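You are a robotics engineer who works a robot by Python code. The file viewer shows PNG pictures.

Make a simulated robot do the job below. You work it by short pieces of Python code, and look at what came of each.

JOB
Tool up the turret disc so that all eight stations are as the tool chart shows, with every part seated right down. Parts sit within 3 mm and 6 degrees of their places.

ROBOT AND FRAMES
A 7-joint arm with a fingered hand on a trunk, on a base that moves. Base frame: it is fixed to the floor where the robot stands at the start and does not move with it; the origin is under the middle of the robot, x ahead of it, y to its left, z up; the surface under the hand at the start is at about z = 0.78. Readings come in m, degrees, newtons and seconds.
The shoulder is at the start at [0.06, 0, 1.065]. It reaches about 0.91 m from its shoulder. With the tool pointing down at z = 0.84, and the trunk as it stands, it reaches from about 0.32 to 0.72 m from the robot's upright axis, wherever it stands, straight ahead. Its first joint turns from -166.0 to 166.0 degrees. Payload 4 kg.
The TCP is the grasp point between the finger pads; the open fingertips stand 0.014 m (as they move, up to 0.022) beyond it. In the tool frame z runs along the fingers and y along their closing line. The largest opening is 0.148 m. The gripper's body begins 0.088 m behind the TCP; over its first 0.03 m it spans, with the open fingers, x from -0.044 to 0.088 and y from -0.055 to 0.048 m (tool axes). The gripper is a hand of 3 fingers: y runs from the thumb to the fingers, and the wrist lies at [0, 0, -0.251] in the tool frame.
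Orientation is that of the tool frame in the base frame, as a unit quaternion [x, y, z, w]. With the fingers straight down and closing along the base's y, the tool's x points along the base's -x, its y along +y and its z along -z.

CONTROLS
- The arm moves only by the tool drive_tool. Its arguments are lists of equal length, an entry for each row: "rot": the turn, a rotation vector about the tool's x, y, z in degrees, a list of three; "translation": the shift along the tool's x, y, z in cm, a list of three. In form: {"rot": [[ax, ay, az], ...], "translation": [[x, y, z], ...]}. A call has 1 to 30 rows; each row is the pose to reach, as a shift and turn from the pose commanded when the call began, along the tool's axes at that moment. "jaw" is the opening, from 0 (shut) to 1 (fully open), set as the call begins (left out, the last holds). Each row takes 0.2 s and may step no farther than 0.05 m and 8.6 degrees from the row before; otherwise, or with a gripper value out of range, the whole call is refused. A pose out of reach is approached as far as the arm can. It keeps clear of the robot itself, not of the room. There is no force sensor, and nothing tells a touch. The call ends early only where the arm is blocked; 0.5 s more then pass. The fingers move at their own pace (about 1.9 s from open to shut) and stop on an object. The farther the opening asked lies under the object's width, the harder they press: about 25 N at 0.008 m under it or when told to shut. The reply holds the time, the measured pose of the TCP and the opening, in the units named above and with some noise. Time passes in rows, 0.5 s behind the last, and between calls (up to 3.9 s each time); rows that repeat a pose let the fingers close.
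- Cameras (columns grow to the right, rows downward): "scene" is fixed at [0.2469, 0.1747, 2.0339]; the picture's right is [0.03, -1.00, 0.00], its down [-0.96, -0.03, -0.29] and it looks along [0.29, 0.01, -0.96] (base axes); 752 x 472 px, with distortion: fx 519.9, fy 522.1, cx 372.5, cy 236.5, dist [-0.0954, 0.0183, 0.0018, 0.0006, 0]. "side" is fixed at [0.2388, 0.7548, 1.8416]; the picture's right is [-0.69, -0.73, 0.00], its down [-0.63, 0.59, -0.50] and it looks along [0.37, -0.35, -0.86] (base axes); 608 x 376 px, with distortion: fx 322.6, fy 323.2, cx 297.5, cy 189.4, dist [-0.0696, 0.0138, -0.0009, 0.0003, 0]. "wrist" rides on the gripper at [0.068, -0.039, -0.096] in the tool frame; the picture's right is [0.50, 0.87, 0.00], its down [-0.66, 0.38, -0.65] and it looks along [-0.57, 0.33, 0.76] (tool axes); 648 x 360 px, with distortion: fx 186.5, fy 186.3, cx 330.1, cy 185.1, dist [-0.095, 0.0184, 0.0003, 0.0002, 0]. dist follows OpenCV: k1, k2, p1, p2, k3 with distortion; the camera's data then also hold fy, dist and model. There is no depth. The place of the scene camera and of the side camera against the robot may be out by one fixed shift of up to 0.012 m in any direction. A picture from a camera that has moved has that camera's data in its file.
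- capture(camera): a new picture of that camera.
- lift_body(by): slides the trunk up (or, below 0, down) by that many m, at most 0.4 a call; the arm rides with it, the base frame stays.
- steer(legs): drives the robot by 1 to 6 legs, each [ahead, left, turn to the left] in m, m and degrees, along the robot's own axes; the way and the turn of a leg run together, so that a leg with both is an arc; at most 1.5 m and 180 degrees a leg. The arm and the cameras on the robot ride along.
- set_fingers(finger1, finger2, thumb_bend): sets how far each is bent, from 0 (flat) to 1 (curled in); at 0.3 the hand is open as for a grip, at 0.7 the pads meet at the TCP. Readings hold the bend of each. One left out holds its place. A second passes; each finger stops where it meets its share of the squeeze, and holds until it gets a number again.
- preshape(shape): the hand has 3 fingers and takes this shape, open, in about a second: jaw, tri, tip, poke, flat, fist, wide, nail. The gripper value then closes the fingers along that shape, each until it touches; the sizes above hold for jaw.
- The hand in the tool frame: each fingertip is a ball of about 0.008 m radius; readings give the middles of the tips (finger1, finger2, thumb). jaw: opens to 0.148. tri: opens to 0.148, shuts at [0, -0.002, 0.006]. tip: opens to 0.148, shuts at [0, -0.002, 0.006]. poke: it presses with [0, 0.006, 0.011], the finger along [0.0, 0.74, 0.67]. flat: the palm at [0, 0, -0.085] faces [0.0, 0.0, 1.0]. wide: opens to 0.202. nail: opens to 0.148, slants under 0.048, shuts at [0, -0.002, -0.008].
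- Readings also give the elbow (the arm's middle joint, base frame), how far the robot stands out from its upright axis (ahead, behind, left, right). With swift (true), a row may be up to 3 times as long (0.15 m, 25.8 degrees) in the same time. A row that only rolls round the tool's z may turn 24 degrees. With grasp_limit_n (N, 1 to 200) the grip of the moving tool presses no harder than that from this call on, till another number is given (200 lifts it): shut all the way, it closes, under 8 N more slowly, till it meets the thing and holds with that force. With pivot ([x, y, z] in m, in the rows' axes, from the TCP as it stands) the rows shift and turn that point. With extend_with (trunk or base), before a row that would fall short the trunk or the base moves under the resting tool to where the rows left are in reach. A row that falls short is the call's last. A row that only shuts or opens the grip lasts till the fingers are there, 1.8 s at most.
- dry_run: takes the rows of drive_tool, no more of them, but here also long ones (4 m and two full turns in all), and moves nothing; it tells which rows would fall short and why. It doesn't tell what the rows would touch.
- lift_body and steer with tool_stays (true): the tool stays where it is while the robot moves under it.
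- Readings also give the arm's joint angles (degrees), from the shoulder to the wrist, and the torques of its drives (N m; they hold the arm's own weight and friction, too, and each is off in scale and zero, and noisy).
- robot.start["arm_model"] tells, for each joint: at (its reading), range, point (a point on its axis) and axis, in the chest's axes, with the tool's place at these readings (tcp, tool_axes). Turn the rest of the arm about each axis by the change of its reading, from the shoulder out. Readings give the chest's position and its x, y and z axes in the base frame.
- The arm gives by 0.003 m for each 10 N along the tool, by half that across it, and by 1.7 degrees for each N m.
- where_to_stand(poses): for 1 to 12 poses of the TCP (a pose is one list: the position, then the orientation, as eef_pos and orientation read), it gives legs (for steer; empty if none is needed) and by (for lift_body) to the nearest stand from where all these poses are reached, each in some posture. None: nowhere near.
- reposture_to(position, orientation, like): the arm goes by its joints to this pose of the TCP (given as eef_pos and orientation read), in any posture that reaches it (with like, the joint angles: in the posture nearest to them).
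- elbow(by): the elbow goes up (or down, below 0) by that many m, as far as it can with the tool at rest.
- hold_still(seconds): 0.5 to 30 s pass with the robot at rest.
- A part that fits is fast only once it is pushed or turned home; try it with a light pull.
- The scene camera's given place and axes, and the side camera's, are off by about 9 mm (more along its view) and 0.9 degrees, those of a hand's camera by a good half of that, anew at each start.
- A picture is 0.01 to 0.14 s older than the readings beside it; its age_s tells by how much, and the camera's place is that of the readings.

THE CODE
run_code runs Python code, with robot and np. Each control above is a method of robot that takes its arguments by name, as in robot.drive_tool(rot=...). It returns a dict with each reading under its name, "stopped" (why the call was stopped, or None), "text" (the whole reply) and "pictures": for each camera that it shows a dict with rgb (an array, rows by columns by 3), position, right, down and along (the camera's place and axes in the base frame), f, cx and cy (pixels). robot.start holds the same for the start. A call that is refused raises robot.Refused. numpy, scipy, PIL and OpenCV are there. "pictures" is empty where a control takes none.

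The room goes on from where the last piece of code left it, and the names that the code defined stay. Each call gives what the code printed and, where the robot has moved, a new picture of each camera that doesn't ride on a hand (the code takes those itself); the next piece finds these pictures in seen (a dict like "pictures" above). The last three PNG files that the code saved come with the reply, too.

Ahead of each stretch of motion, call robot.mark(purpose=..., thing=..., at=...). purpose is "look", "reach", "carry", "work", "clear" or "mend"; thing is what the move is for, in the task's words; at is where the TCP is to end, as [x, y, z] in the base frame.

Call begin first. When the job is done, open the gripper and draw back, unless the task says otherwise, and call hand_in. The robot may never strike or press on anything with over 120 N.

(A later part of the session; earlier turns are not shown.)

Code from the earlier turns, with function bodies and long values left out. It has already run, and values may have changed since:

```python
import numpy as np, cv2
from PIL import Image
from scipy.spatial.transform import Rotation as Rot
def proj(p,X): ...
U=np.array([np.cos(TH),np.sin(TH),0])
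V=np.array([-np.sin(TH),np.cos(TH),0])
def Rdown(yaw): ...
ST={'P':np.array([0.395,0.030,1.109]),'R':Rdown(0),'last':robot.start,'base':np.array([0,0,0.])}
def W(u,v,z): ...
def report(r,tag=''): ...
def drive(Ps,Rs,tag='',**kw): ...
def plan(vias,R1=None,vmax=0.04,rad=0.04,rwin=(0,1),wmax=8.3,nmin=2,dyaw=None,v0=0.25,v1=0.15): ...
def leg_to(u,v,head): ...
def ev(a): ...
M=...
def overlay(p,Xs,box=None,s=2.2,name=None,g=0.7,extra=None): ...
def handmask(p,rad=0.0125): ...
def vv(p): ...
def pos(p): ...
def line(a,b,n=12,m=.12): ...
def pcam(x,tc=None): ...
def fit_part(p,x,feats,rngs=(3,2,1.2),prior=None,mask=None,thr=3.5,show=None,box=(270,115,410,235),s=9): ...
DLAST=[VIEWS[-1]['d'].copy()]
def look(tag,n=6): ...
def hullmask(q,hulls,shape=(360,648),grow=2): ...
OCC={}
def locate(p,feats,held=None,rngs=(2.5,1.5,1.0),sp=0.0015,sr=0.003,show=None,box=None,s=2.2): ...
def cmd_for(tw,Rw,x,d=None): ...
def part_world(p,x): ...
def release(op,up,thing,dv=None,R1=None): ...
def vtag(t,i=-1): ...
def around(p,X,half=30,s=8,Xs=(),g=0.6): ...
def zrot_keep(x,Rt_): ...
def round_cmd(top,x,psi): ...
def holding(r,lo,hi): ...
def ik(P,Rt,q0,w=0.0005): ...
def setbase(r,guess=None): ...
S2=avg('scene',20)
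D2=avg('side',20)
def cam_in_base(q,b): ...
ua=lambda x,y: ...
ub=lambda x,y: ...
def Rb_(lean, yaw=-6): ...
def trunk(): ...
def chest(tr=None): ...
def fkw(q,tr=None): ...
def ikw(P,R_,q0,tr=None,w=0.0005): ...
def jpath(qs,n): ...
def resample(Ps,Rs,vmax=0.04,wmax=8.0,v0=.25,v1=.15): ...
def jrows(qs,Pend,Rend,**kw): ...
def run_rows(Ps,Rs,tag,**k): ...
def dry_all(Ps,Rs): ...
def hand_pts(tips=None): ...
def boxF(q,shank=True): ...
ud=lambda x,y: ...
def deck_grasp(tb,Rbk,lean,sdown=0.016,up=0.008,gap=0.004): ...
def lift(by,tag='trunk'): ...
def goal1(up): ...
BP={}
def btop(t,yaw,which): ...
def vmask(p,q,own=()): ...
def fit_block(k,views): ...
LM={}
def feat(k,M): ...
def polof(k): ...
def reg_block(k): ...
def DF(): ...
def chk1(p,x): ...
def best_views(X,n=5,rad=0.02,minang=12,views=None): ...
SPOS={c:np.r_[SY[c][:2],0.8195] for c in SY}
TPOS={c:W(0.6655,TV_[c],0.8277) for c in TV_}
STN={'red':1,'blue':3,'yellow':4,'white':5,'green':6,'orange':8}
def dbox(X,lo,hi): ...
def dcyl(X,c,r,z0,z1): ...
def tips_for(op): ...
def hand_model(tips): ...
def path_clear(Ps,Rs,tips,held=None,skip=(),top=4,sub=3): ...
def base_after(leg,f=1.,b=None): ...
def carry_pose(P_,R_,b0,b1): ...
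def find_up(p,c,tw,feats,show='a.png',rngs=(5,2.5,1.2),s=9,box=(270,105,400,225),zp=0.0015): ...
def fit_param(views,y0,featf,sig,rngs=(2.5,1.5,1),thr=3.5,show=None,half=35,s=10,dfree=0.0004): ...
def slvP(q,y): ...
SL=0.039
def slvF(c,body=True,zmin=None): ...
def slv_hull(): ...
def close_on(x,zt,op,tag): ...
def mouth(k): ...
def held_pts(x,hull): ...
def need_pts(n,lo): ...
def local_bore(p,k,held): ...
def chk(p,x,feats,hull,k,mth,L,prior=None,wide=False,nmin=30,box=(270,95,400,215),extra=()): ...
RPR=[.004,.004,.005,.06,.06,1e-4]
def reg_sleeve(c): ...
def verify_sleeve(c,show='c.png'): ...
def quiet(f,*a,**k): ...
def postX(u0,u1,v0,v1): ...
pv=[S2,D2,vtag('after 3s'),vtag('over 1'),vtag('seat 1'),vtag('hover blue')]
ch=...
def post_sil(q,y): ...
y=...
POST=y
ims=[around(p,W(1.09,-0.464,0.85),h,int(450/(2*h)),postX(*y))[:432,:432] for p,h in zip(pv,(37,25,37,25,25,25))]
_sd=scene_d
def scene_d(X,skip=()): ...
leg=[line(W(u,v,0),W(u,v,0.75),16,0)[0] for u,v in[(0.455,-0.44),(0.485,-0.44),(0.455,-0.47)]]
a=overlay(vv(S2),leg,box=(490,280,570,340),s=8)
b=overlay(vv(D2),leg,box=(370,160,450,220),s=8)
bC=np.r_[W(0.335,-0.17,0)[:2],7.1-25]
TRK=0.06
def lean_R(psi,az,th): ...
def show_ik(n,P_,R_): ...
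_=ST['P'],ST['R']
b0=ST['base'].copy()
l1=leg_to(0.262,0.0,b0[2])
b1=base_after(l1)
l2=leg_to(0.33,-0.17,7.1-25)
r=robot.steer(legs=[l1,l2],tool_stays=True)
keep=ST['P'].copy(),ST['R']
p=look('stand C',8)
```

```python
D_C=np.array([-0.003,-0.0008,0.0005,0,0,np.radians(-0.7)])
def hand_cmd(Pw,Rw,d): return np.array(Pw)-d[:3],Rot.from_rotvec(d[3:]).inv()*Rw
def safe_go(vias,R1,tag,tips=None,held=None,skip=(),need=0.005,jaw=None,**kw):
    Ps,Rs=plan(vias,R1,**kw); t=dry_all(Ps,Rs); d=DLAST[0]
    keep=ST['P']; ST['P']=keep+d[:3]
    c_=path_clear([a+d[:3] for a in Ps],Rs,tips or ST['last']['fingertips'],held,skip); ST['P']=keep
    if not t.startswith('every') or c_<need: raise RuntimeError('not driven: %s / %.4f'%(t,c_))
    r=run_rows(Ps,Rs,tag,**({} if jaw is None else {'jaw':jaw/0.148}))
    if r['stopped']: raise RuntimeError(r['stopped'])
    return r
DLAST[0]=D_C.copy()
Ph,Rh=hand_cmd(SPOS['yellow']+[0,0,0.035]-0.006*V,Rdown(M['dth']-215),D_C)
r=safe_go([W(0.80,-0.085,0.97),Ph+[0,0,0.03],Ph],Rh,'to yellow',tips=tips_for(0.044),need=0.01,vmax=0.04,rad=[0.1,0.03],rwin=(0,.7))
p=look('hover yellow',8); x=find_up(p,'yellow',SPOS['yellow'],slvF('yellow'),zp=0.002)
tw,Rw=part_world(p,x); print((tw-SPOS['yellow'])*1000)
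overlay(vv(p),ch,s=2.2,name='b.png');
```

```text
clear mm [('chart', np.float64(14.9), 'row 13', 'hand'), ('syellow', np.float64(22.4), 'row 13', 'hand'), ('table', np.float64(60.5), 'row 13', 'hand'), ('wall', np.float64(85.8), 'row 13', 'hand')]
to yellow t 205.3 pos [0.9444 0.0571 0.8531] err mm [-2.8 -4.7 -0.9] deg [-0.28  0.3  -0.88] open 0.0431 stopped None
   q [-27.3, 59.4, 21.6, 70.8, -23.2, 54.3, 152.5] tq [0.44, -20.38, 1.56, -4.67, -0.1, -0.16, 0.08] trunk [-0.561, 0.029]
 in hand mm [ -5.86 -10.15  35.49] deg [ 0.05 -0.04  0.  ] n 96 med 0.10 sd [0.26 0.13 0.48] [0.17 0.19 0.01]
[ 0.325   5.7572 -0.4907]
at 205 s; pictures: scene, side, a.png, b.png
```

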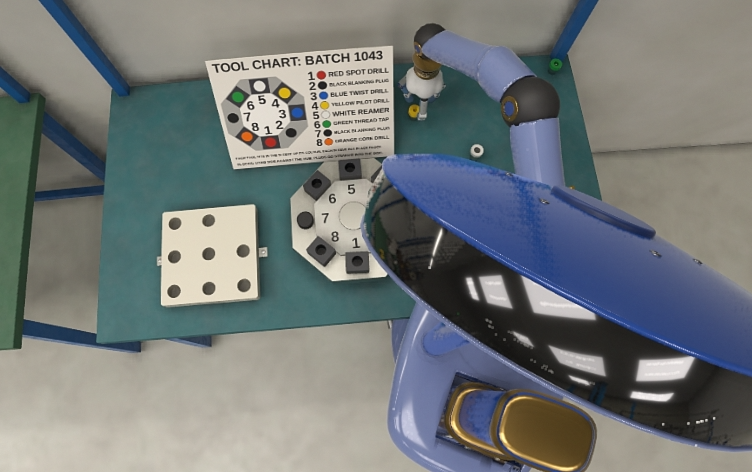

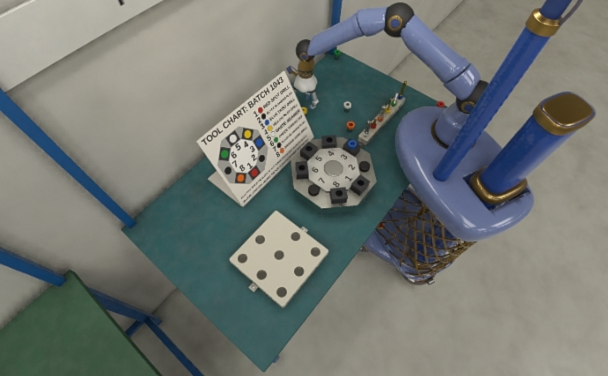

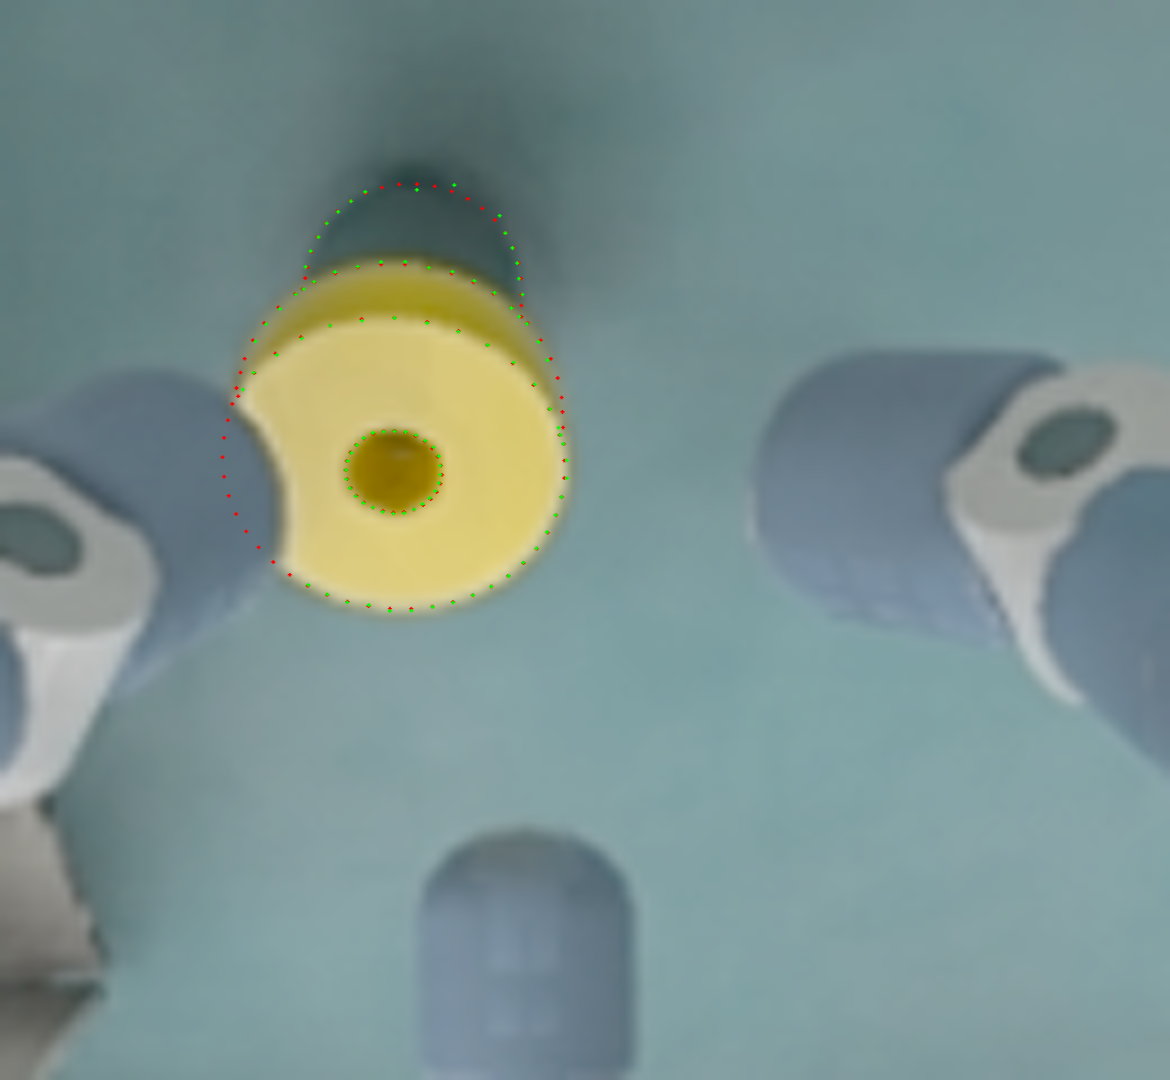

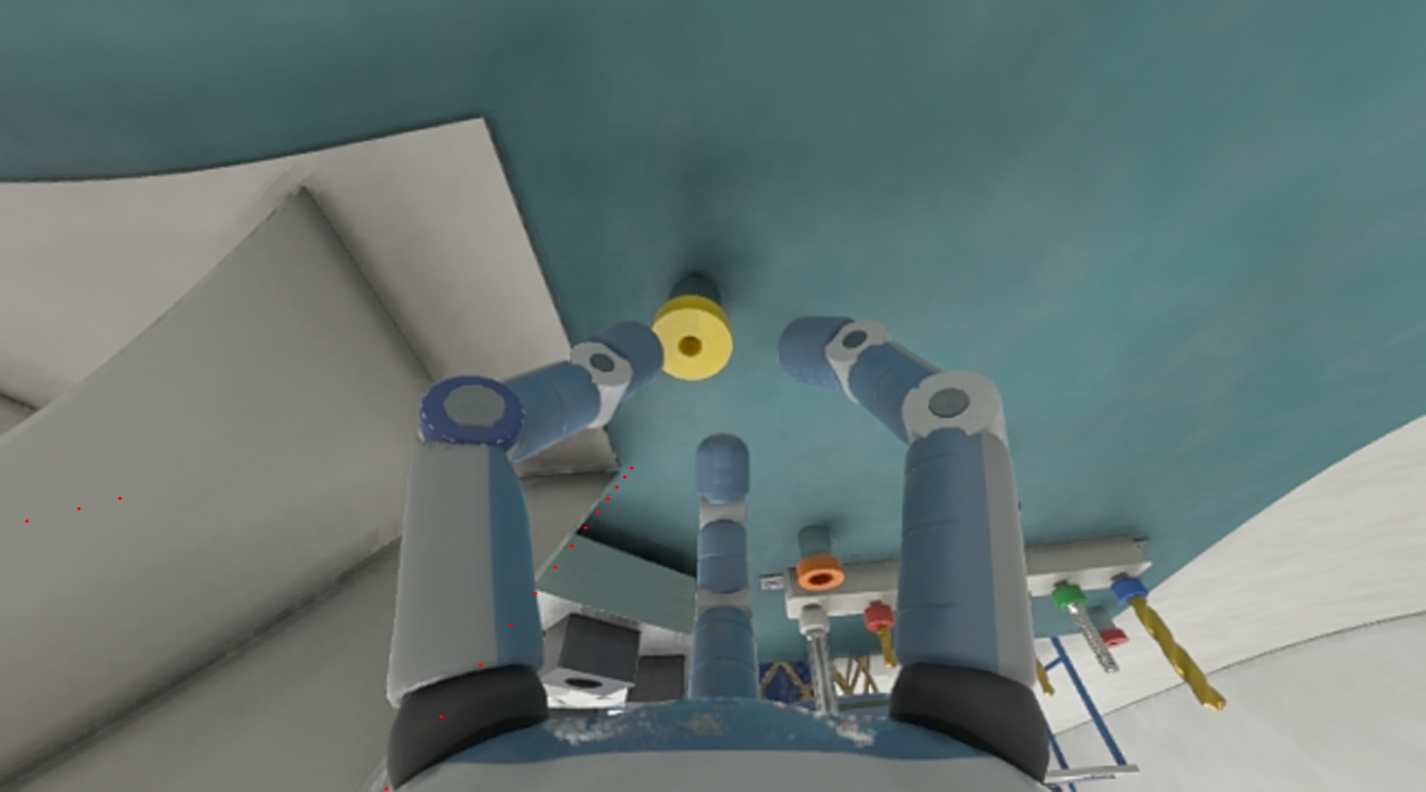

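```python
DM=dict(P=mouth(3),d=np.array([-0.0034,-0.001,0.001]),th=np.radians(-1.05))
def dpred(P_): return np.r_[DM['d']+np.cross([0,0,DM['th']],np.array(P_)-DM['P']),-0.004,0,DM['th']]
UND=-0.011
dv=ST['R'].apply(x[:3]); Pg=ST['P']+dv+[0,0,UND]; DLAST[0]=dpred(SPOS['yellow'])
r=safe_go([[Pg[0],Pg[1],ST['P'][2]-0.014],Pg],None,'down yellow',skip=('syellow',),vmax=0.016,rad=0.008)
p=look('pre yellow',8); x=find_up(p,'yellow',SPOS['yellow'],slvF('yellow'),zp=0.002,show='b.png',box=(270,115,400,235))
r,x=close_on(x,UND,0.0185,'grip yellow')
p=look('held yellow',6); x=fit_part(p,x,slvF('yellow'),(3,1.5,1),prior=RPR,mask=handmask(p,0.009),show='a.png',box=(270,115,400,235))
```

```text
clear mm [('chart', np.float64(8.8), 'row 2', 'hand'), ('table', np.float64(14.5), 'row 4', 'hand'), ('wall', np.float64(86.6), 'row 2', 'hand'), ('disc', np.float64(124.5), 'row 4', 'hand')]
down yellow t 206.6 pos [0.9438 0.0644 0.8076] err mm [-2.8 -9.1  0.1] deg [-0.28  0.3  -0.99] open 0.0431 stopped None
   q [-29.5, 64.9, 19.8, 68.2, -23.5, 51.0, 153.3] tq [0.26, -20.91, 1.69, -4.48, -0.14, -0.18, 0.06] trunk [-0.561, 0.029]
 in hand mm [ -1.5   -0.89 -10.6 ] deg [ 0.22 -0.18 -0.  ] n 90 med 0.12 sd [0.21 0.12 0.29] [0.16 0.2  0.01]
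grip yellow t 207.7 pos [0.9439 0.068  0.8084] err mm [-1.8 -7.   0.9] deg [-0.33  0.08 -0.99] open 0.0251 stopped None
   q [-29.7, 64.8, 19.7, 68.4, -23.4, 50.8, 153.5] tq [0.39, -20.59, 1.69, -4.93, -0.09, -0.1, 0.04] trunk [-0.561, 0.029]
   [[14.7, 7.2, 3.9], [-15.0, 7.9, 4.1], [0.5, -16.8, 3.9]]
 in hand mm [ -0.3    0.46 -12.25] deg [ 2.09 -0.54 -0.  ] n 49 med 0.07 sd [0.22 0.13 0.29] [0.35 0.28 0.01]
at 208 s; pictures: scene, side, b.png, a.png
```

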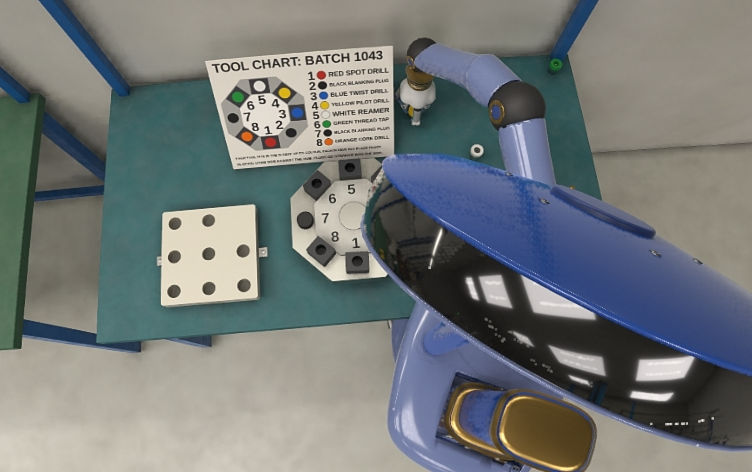

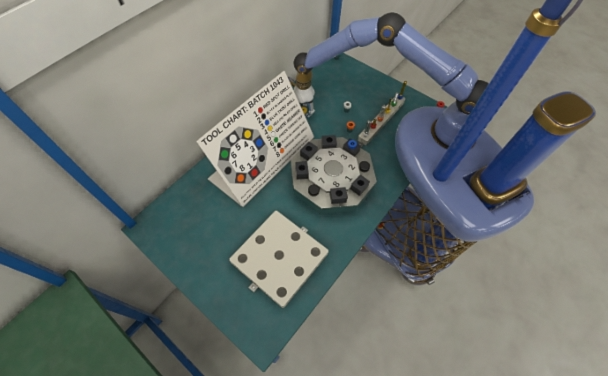

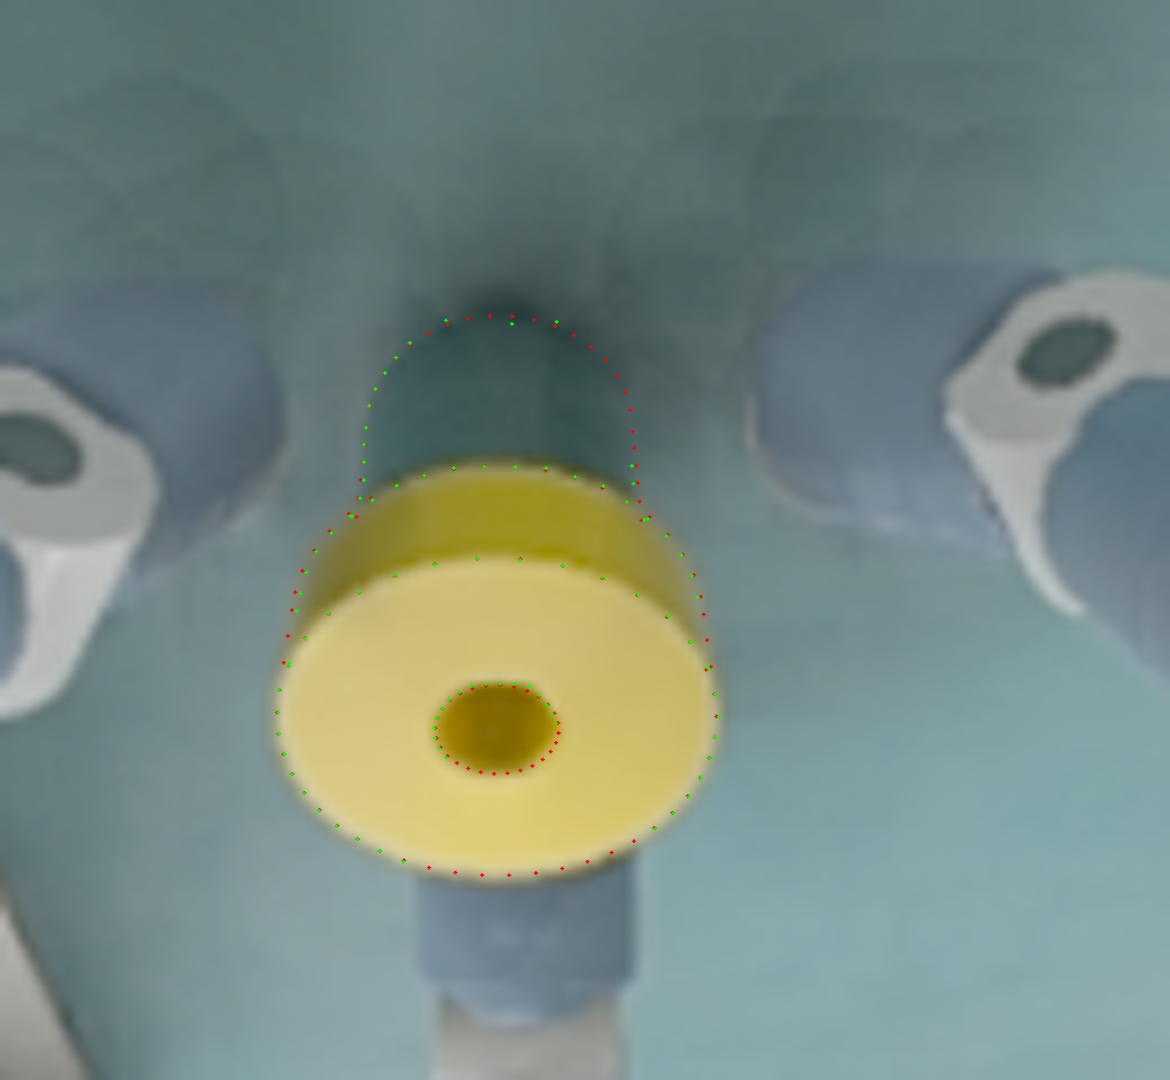

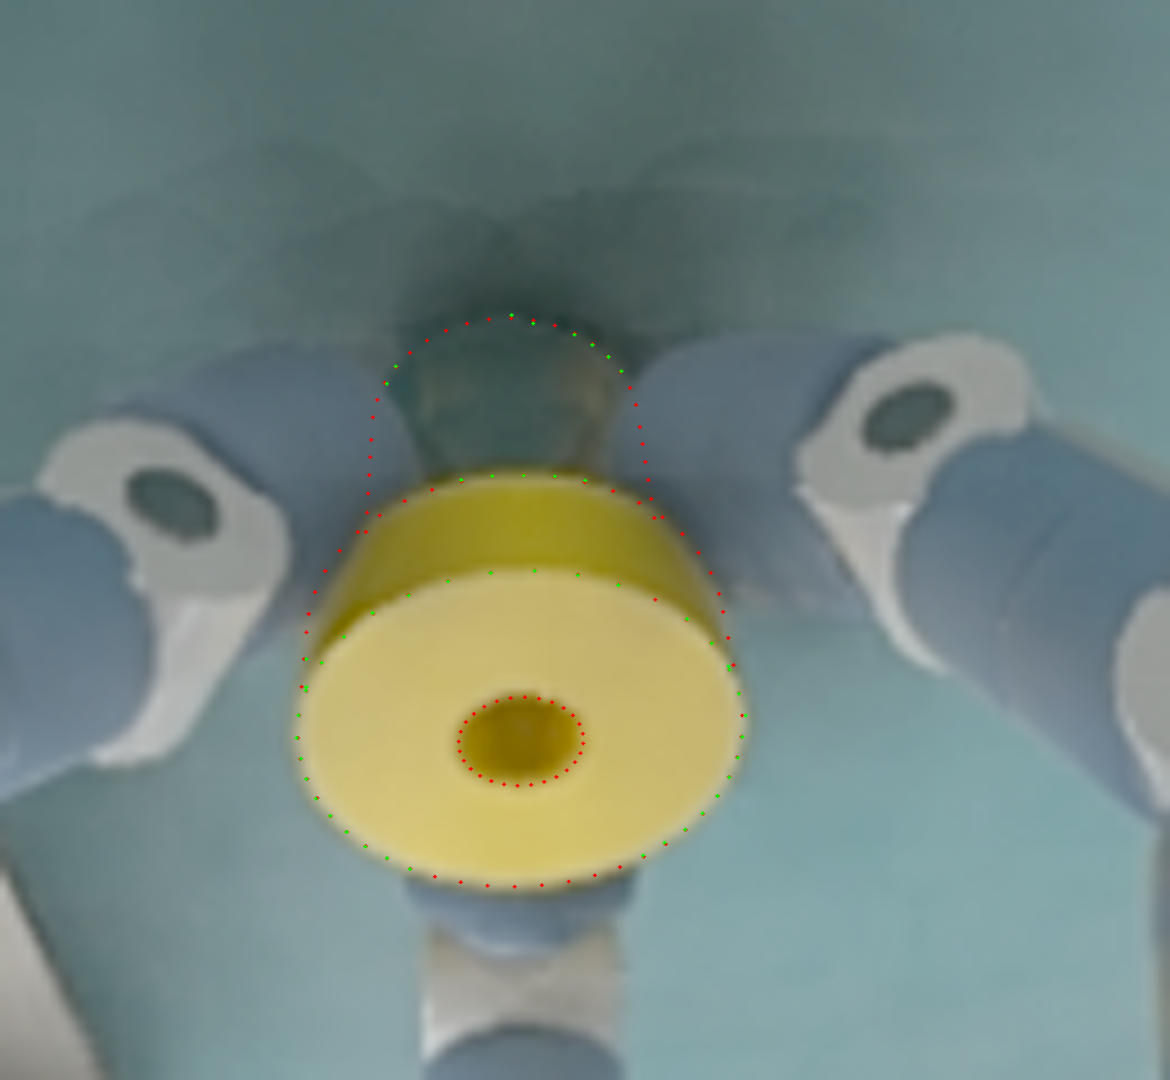

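```python
def partmask(p,x,hull,rad=0.009):
    return handmask(p,rad)&(1-hullmask(pcam(x),hull[:1],grow=2))
def chk(p,x,feats,hull,k,mth,L,prior=None,wide=False,box=(270,105,400,235),extra=(),rad=0.009):
    x=fit_part(p,x,feats,(3,1.5,1,1),prior=prior or RPR,mask=partmask(p,x,hull,rad))
    hm=hullmask(pcam(x),hull,grow=1)
    locate(p,DF()+list(extra),held=hm,rngs=(5,3,1.5,1) if wide else (2.5,1.5,1),sp=0.003,sr=0.005); p['occ']=dict(OCC); p['x']=x.copy()
    tw,Rw=part_world(p,x); e=tw+Rw.apply([0,0,-L])-mth
    print(' tip-hole',np.round(e*1000,2),'lean deg',np.round(np.degrees(Rw.apply([0,0,1.])[:2]),2))
    q=pcam(x); Xs=[tw+Rw.apply(f[0]) for f in feats(q).values()]
    overlay(vv(p),[LM['k%d'%k][0],LM['k%dr'%k][0]],box=box,s=9,name='a.png',g=.5,extra=proj(vv(p),np.vstack(Xs)))
    return x,e,hm
def carry_sleeve(c,x,psi,vias,rad,vmax=0.028,need=0.005,zc=0.93,rwin=(.2,.9),dyaw=None):
    k=STN[c]; DLAST[0]=dpred(mouth(k)); Pc,Rc=round_cmd(mouth(k)+[0,0,SL+0.008],x,psi)
    robot.mark(purpose='carry',thing='%s sleeve for station %d'%(c,k),at=(mouth(k)+[0,0,0.015]).tolist())
    r=safe_go(vias+[[Pc[0],Pc[1],zc],Pc],Rc,'over %d'%k,held=held_pts(x,slv_hull()),skip=('s'+c,'table'),need=need,vmax=vmax,rad=rad,rwin=rwin,v0=.2,dyaw=dyaw)
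    holding(r,0.021,0.029); print('  ',np.round(np.array(r['fingertips'])*1000,1).tolist())
    p=look('over %ds'%k,10); x,e,hm=chk(p,x,slvF(c),slv_hull(),k,mouth(k),SL,wide=True); sh=local_bore(p,k,hm); return p,x,e,sh
x=fit_part(p,x,slvF('yellow'),(2,1),prior=RPR,mask=partmask(p,x,slv_hull()))
P0=ST['P'].copy()
p,x,e,sh=carry_sleeve('yellow',x,-185,[P0+[0,0,0.04]-0.008*V,W(0.84,-0.05,0.93)],[0.03,0.08,0.02])
```

```text
in hand mm [ -0.38   0.42 -12.14] deg [ 2.01 -0.58 -0.  ] n 99 med 0.11 sd [0.19 0.11 0.24] [0.32 0.26 0.01]
  clear mm [('chart', np.float64(6.1), 'row 0', 'hand'), ('B4', np.float64(8.0), 'row 13', 'part'), ('hub', np.float64(27.3), 'row 13', 'part'), ('B5', np.float64(38.0), 'row 13', 'hand')]
over 4 t 211.1 pos [0.7243 0.1428 0.9137] err mm [-3.  -1.5  1.1] deg [-0.19  0.27 -0.81] open 0.0248 stopped None
   q [-37.4, 35.4, 30.6, 109.4, -27.8, 43.7, 153.7] tq [0.15, -14.57, 1.76, -4.13, -0.15, -0.14, 0.07] trunk [-0.561, 0.029]
   [[14.3, 8.2, 3.5], [-14.5, 8.7, 3.7], [0.2, -17.8, 4.7]]
 in hand mm [ -1.1   -0.21 -12.82] deg [ 1.7   0.08 -0.  ] n 106 med 0.12 sd [0.17 0.11 0.22] [0.28 0.22 0.01]
 hand off mm [-2.94 -2.72  1.32] deg [-0.31  0.34 -0.92] n 277 med 0.18 sd [0.08 0.08 0.14] [0.05 0.03 0.03]
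 tip-hole [-0.78  0.08  8.98] lean deg [-0.33  0.36]
 local block shift [-0.03  0.02] [16, 9] med 0.10
at 211 s; pictures: scene, side, a.png
```

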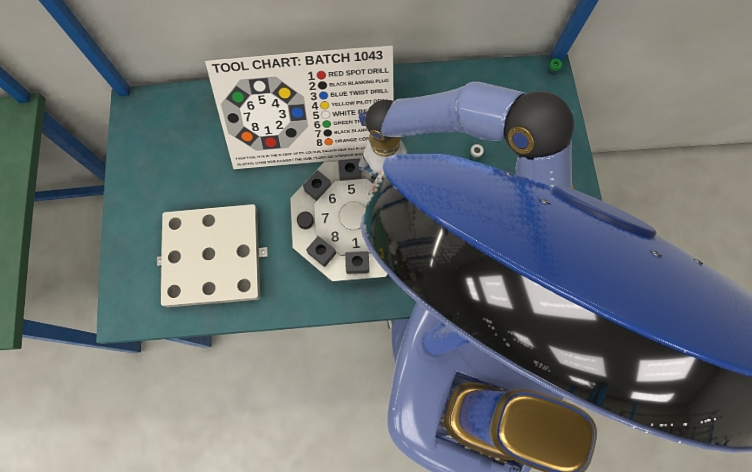

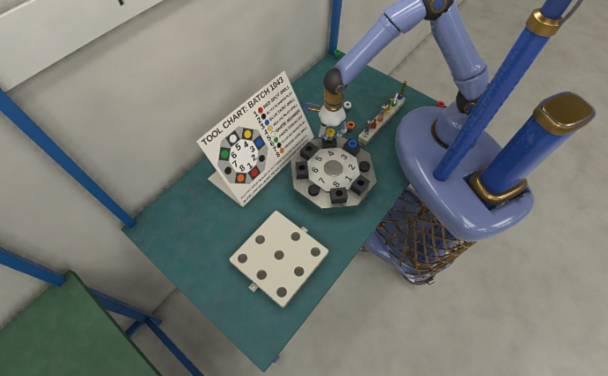

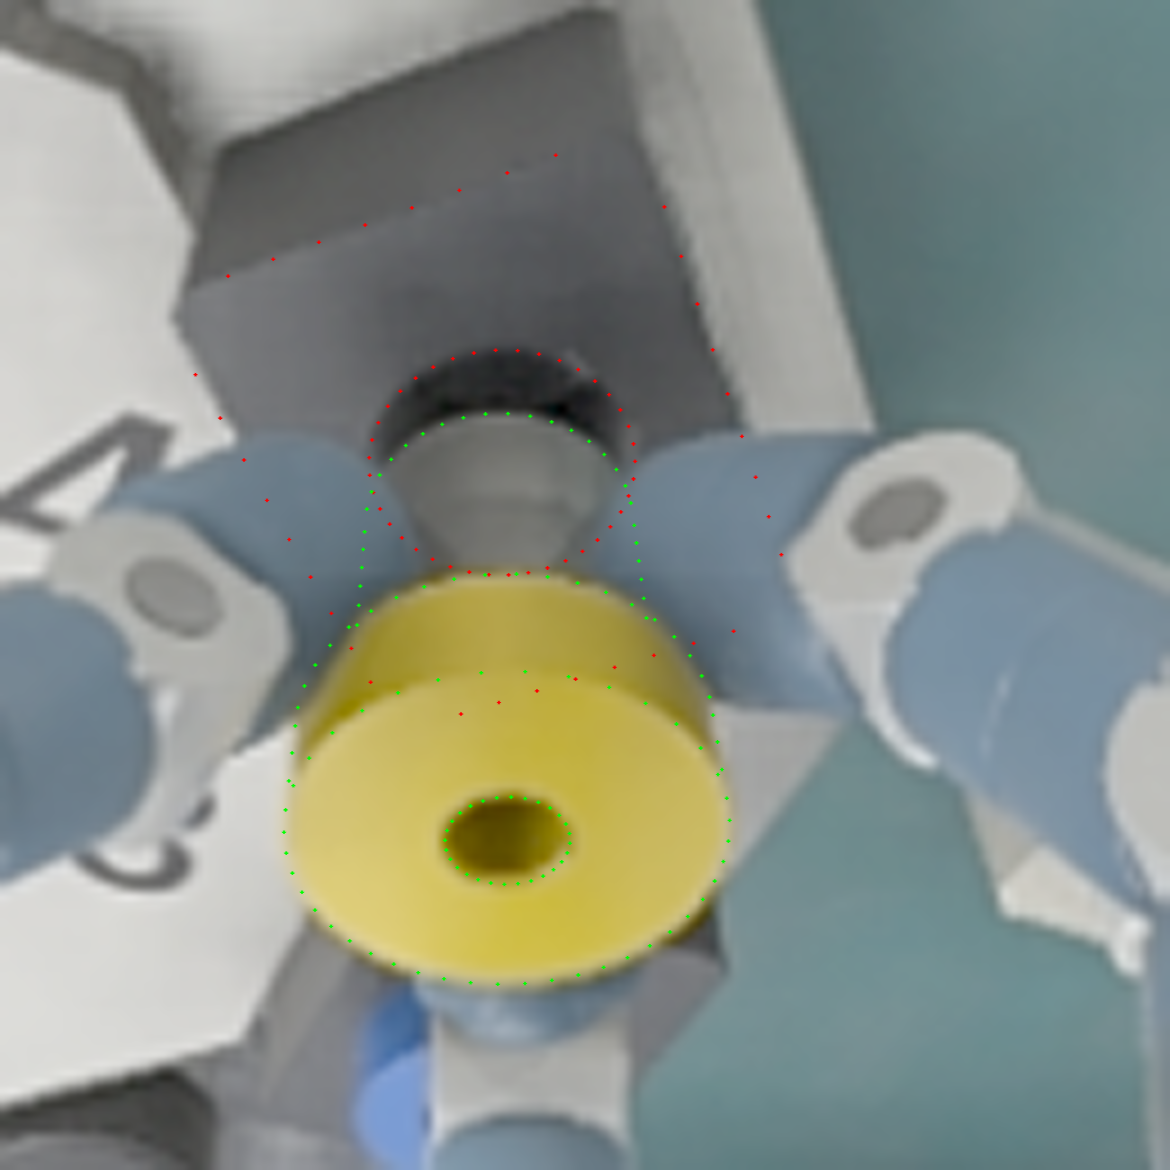

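```python
def insert_sleeve(c,p,x,e,sh,gain=0.8,depth=0.0122):
    k=STN[c]; mt=mouth(k)+sh+(1-gain)*np.r_[e[:2]-sh[:2],0]*(np.linalg.norm(e[:2])<0.0015)
    Pa,Ra=cmd_for(mt+[0,0,SL+0.003],zrot_keep(x,pos(p)[1]),x); dn=np.array([0,0,-1.])
    first=[Pa+[0,0,0.002]] if np.linalg.norm(e[:2])>0.0015 else []
    rows=first+[Pa,Pa+dn*0.0025,Pa+dn*0.0055,Pa+dn*0.0085]
    r=drive(rows,[Ra]*len(rows),'enter %d'%k)
    p=look('enter %ds'%k,8); x0=x.copy(); x,e,hm=chk(p,x,slvF(c,body=False),slv_hull(),k,mouth(k),SL,prior=[.003,.003,.003,.03,.03,1e-4])
    if e[2]>-0.0038: return p,x,e,False
    r=drive([ST['P']+dn*(depth+e[2])*f for f in(.4,.8,1)],[Ra]*3,'deeper %d'%k)
    r=release(0.044,0.05,'%s sleeve in station %d'%(c,k)); p,tw=verify_sleeve(c)
    return p,x,tw,True
p,x,tw,ok=insert_sleeve('yellow',p,x,e,sh)
```

```text
enter 4 t 212.4 pos [0.7251 0.1412 0.8991] err mm [-2.9 -2.9  1. ] deg [-0.55 -0.06 -0.81] open 0.0246 stopped None
   q [-38.3, 37.0, 29.3, 109.7, -28.9, 41.8, 154.5] tq [0.14, -14.72, 1.76, -4.35, -0.15, -0.01, 0.04] trunk [-0.561, 0.029]
 in hand mm [ -2.6   -0.55 -12.63] deg [0.93 1.75 0.  ] n 89 med 0.12 sd [0.25 0.15 0.31] [0.51 0.43 0.01]
 hand off mm [-3.13 -3.62  1.13] deg [-0.69 -0.02 -0.93] n 250 med 0.16 sd [0.08 0.08 0.14] [0.05 0.03 0.03]
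 tip-hole [-0.56 -1.26 -5.87] lean deg [-2.05  1.09]
deeper 4 t 213.4 pos [0.7258 0.1428 0.8938] err mm [-2.2 -1.3  2. ] deg [-0.55 -0.06 -0.81] open 0.0245 stopped None
   q [-38.7, 37.7, 28.8, 109.7, -29.3, 41.0, 154.8] tq [-0.08, -12.99, 1.45, -3.35, -0.19, -0.31, 0.07] trunk [-0.561, 0.029]
release t 215.7 pos [0.7265 0.1427 0.9432] err mm [-1.5 -1.4  1.4] deg [-0.43 -0.17 -1.04] open 0.0447 stopped None
   q [-35.1, 32.6, 33.6, 108.4, -26.0, 47.8, 152.1] tq [-0.02, -13.34, 1.72, -4.52, -0.12, -0.03, 0.04] trunk [-0.561, 0.029]
 hand off mm [-2.33 -1.8   1.3 ] deg [-0.65 -0.03 -0.91] n 308 med 0.16 sd [0.09 0.1  0.14] [0.05 0.04 0.03]
 in hand mm [-2.14 -1.47 53.55] deg [ 2.   -0.35 -0.  ] n 93 med 0.13 sd [0.28 0.15 0.57] [0.22 0.22 0.01]
 sleeve yellow top - seat [-0.33 -0.13  0.06]
at 216 s; pictures: scene, side, a.png, c.png
```

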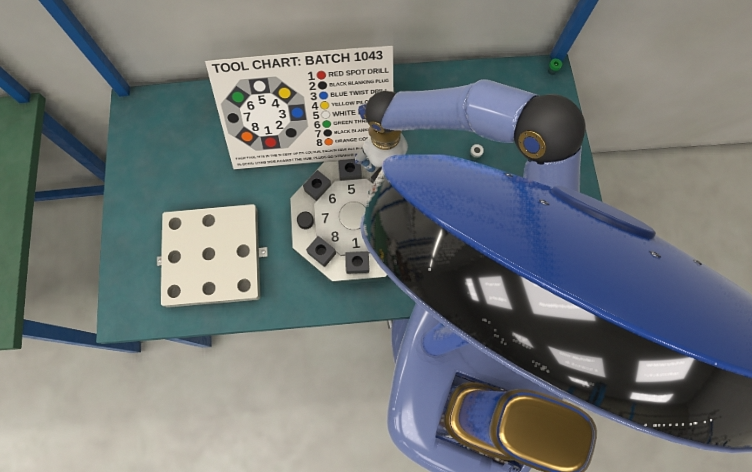

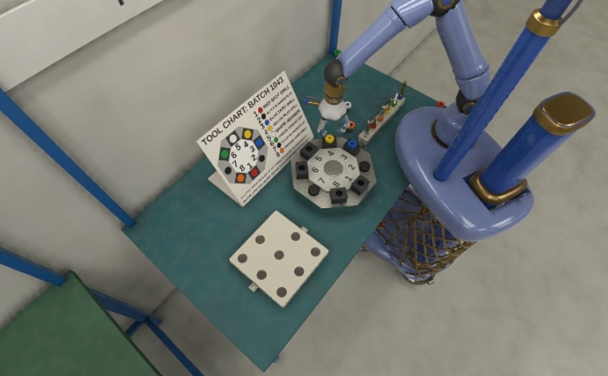

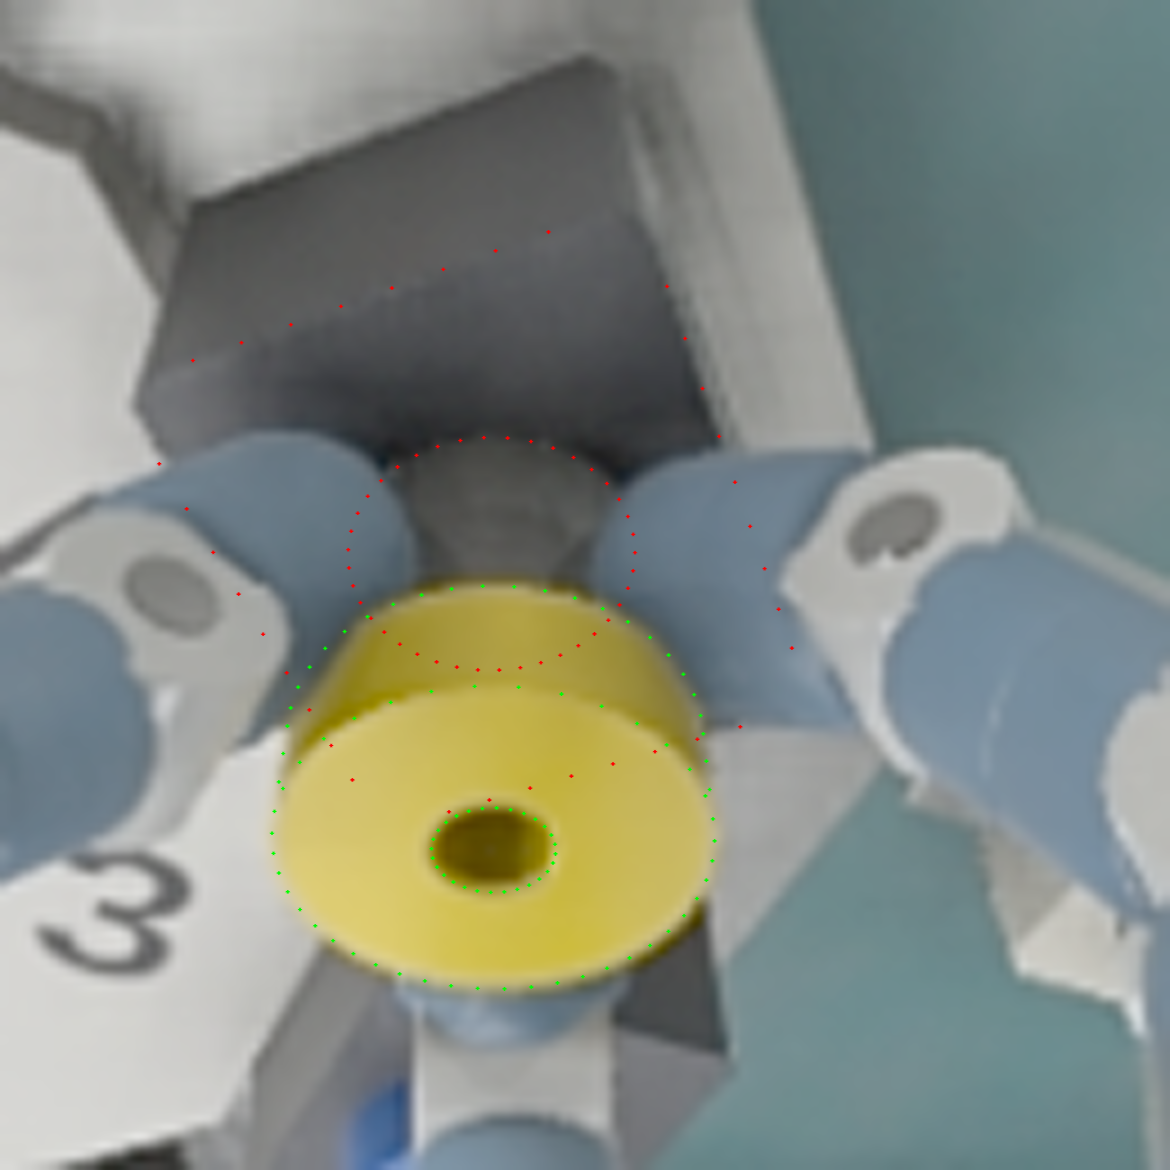

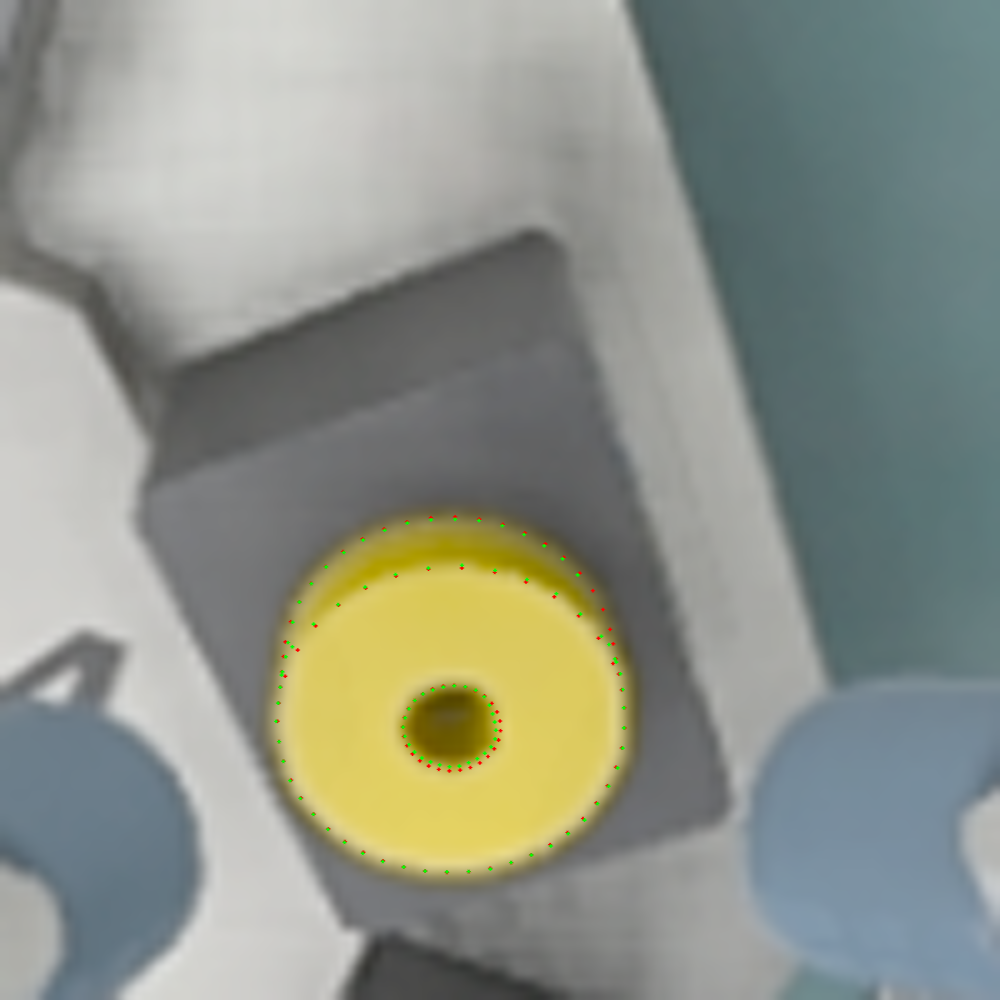

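```python
DM['d']=np.array([-0.003,-0.0012,0.0012]); DM['th']=np.radians(-1.0)
def pick_sleeve(c,psi,vias,rad,rwin=(0,.75),dyaw=None,need=0.006):
    tgt=SPOS[c]+[0,0,UND]; DLAST[0]=dpred(tgt); Pg,Rg=hand_cmd(tgt,Rdown(M['dth']+psi),DLAST[0])
    robot.mark(purpose='reach',thing=c+' sleeve',at=tgt.tolist())
    r=safe_go(vias+[Pg+[0,0,0.075],Pg],Rg,'to '+c,tips=tips_for(0.044),need=need*0.7,vmax=0.04,rad=rad+[0.04],rwin=rwin,dyaw=dyaw)
    p=look('pre '+c,8); x=find_up(p,c,SPOS[c],slvF(c),zp=0.002,show='b.png',box=(270,115,400,235))
    if np.abs(x[:3]-[0,0,UND]).max()>0.005: raise RuntimeError('off')
    r,x=close_on(x,UND,0.0185,'grip '+c); holding(r,0.022,0.029)
    p=look('held '+c,6); x=fit_part(p,x-[0,0,0.001,0,0,0],slvF(c),(3,1.5,1),prior=RPR,mask=partmask(p,x,slv_hull()),show='c.png',box=(270,115,400,235)); return p,x
p,x=pick_sleeve('white',-165,[W(0.785,-0.09,0.945)],[0.08])
P0=ST['P'].copy()
p,x,e,sh=carry_sleeve('white',x,-155,[P0+[0,0,0.05],W(0.80,-0.06,0.938),W(0.78,0.06,0.938)],[0.04,0.08,0.05,0.02],zc=0.934)
```

```text
clear mm [('swhite', np.float64(5.9), 'row 10', 'hand'), ('table', np.float64(14.4), 'row 11', 'hand'), ('syellow', np.float64(39.1), 'row 0', 'hand'), ('sorange', np.float64(47.6), 'row 11', 'hand')]
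to white t 218.6 pos [ 0.8372 -0.097   0.8087] err mm [-4.4 -6.4  1.4] deg [-0.39  0.2  -1.15] open 0.0448 stopped None
   q [-5.3, 49.0, 25.4, 109.0, -39.2, 31.1, 107.2] tq [-0.05, -16.23, 1.83, -2.69, -0.13, -0.17, 0.09] trunk [-0.561, 0.029]
 in hand mm [ -0.6   -2.67 -10.16] deg [-0.06 -0.13 -0.  ] n 99 med 0.13 sd [0.18 0.1  0.26] [0.16 0.17 0.01]
grip white t 219.6 pos [ 0.8357 -0.0926  0.8073] err mm [-4.9 -4.5  0.8] deg [-0.39  0.2  -1.15] open 0.026 stopped None
   q [-5.9, 49.0, 25.2, 109.1, -39.2, 30.8, 107.8] tq [0.62, -16.13, 2.25, -3.08, -0.08, -0.1, 0.04] trunk [-0.561, 0.029]
   [[15.3, 8.9, 5.5], [-15.6, 8.8, 4.3], [0.3, -18.0, 4.1]]
 in hand mm [ -0.49   1.46 -12.1 ] deg [ 1.64 -1.07  0.  ] n 92 med 0.11 sd [0.22 0.13 0.28] [0.47 0.34 0.01]
  clear mm [('B5', np.float64(7.9), 'row 16', 'part'), ('syellow', np.float64(26.8), 'row 12', 'part'), ('hub', np.float64(27.2), 'row 16', 'part'), ('B4', np.float64(32.6), 'row 12', 'part')]
over 5 t 223.6 pos [0.7469 0.2287 0.9125] err mm [-1.7 -1.9  0.1] deg [-0.17 -0.11 -1.25] open 0.0247 stopped None
   q [-43.1, 45.9, 34.8, 92.4, -33.9, 52.1, 130.8] tq [0.26, -17.03, 2.75, -4.29, -0.17, -0.18, 0.1] trunk [-0.561, 0.029]
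   [[13.4, 9.1, 3.8], [-15.3, 8.7, 4.1], [0.0, -15.7, 3.9]]
 in hand mm [ -0.42   1.8  -12.54] deg [ 2.03 -1.17  0.  ] n 98 med 0.12 sd [0.18 0.11 0.23] [0.3  0.23 0.01]
 hand off mm [-2.12 -4.1   0.14] deg [-0.2  -0.1  -1.29] n 305 med 0.20 sd [0.07 0.08 0.13] [0.04 0.04 0.03]
 tip-hole [-1.28 -1.19  7.39] lean deg [ 0.19 -0.31]
 local block shift [ 0.07 -0.19] [16, 11] med 0.11
at 224 s; pictures: scene, side, b.png, c.png, a.png
```

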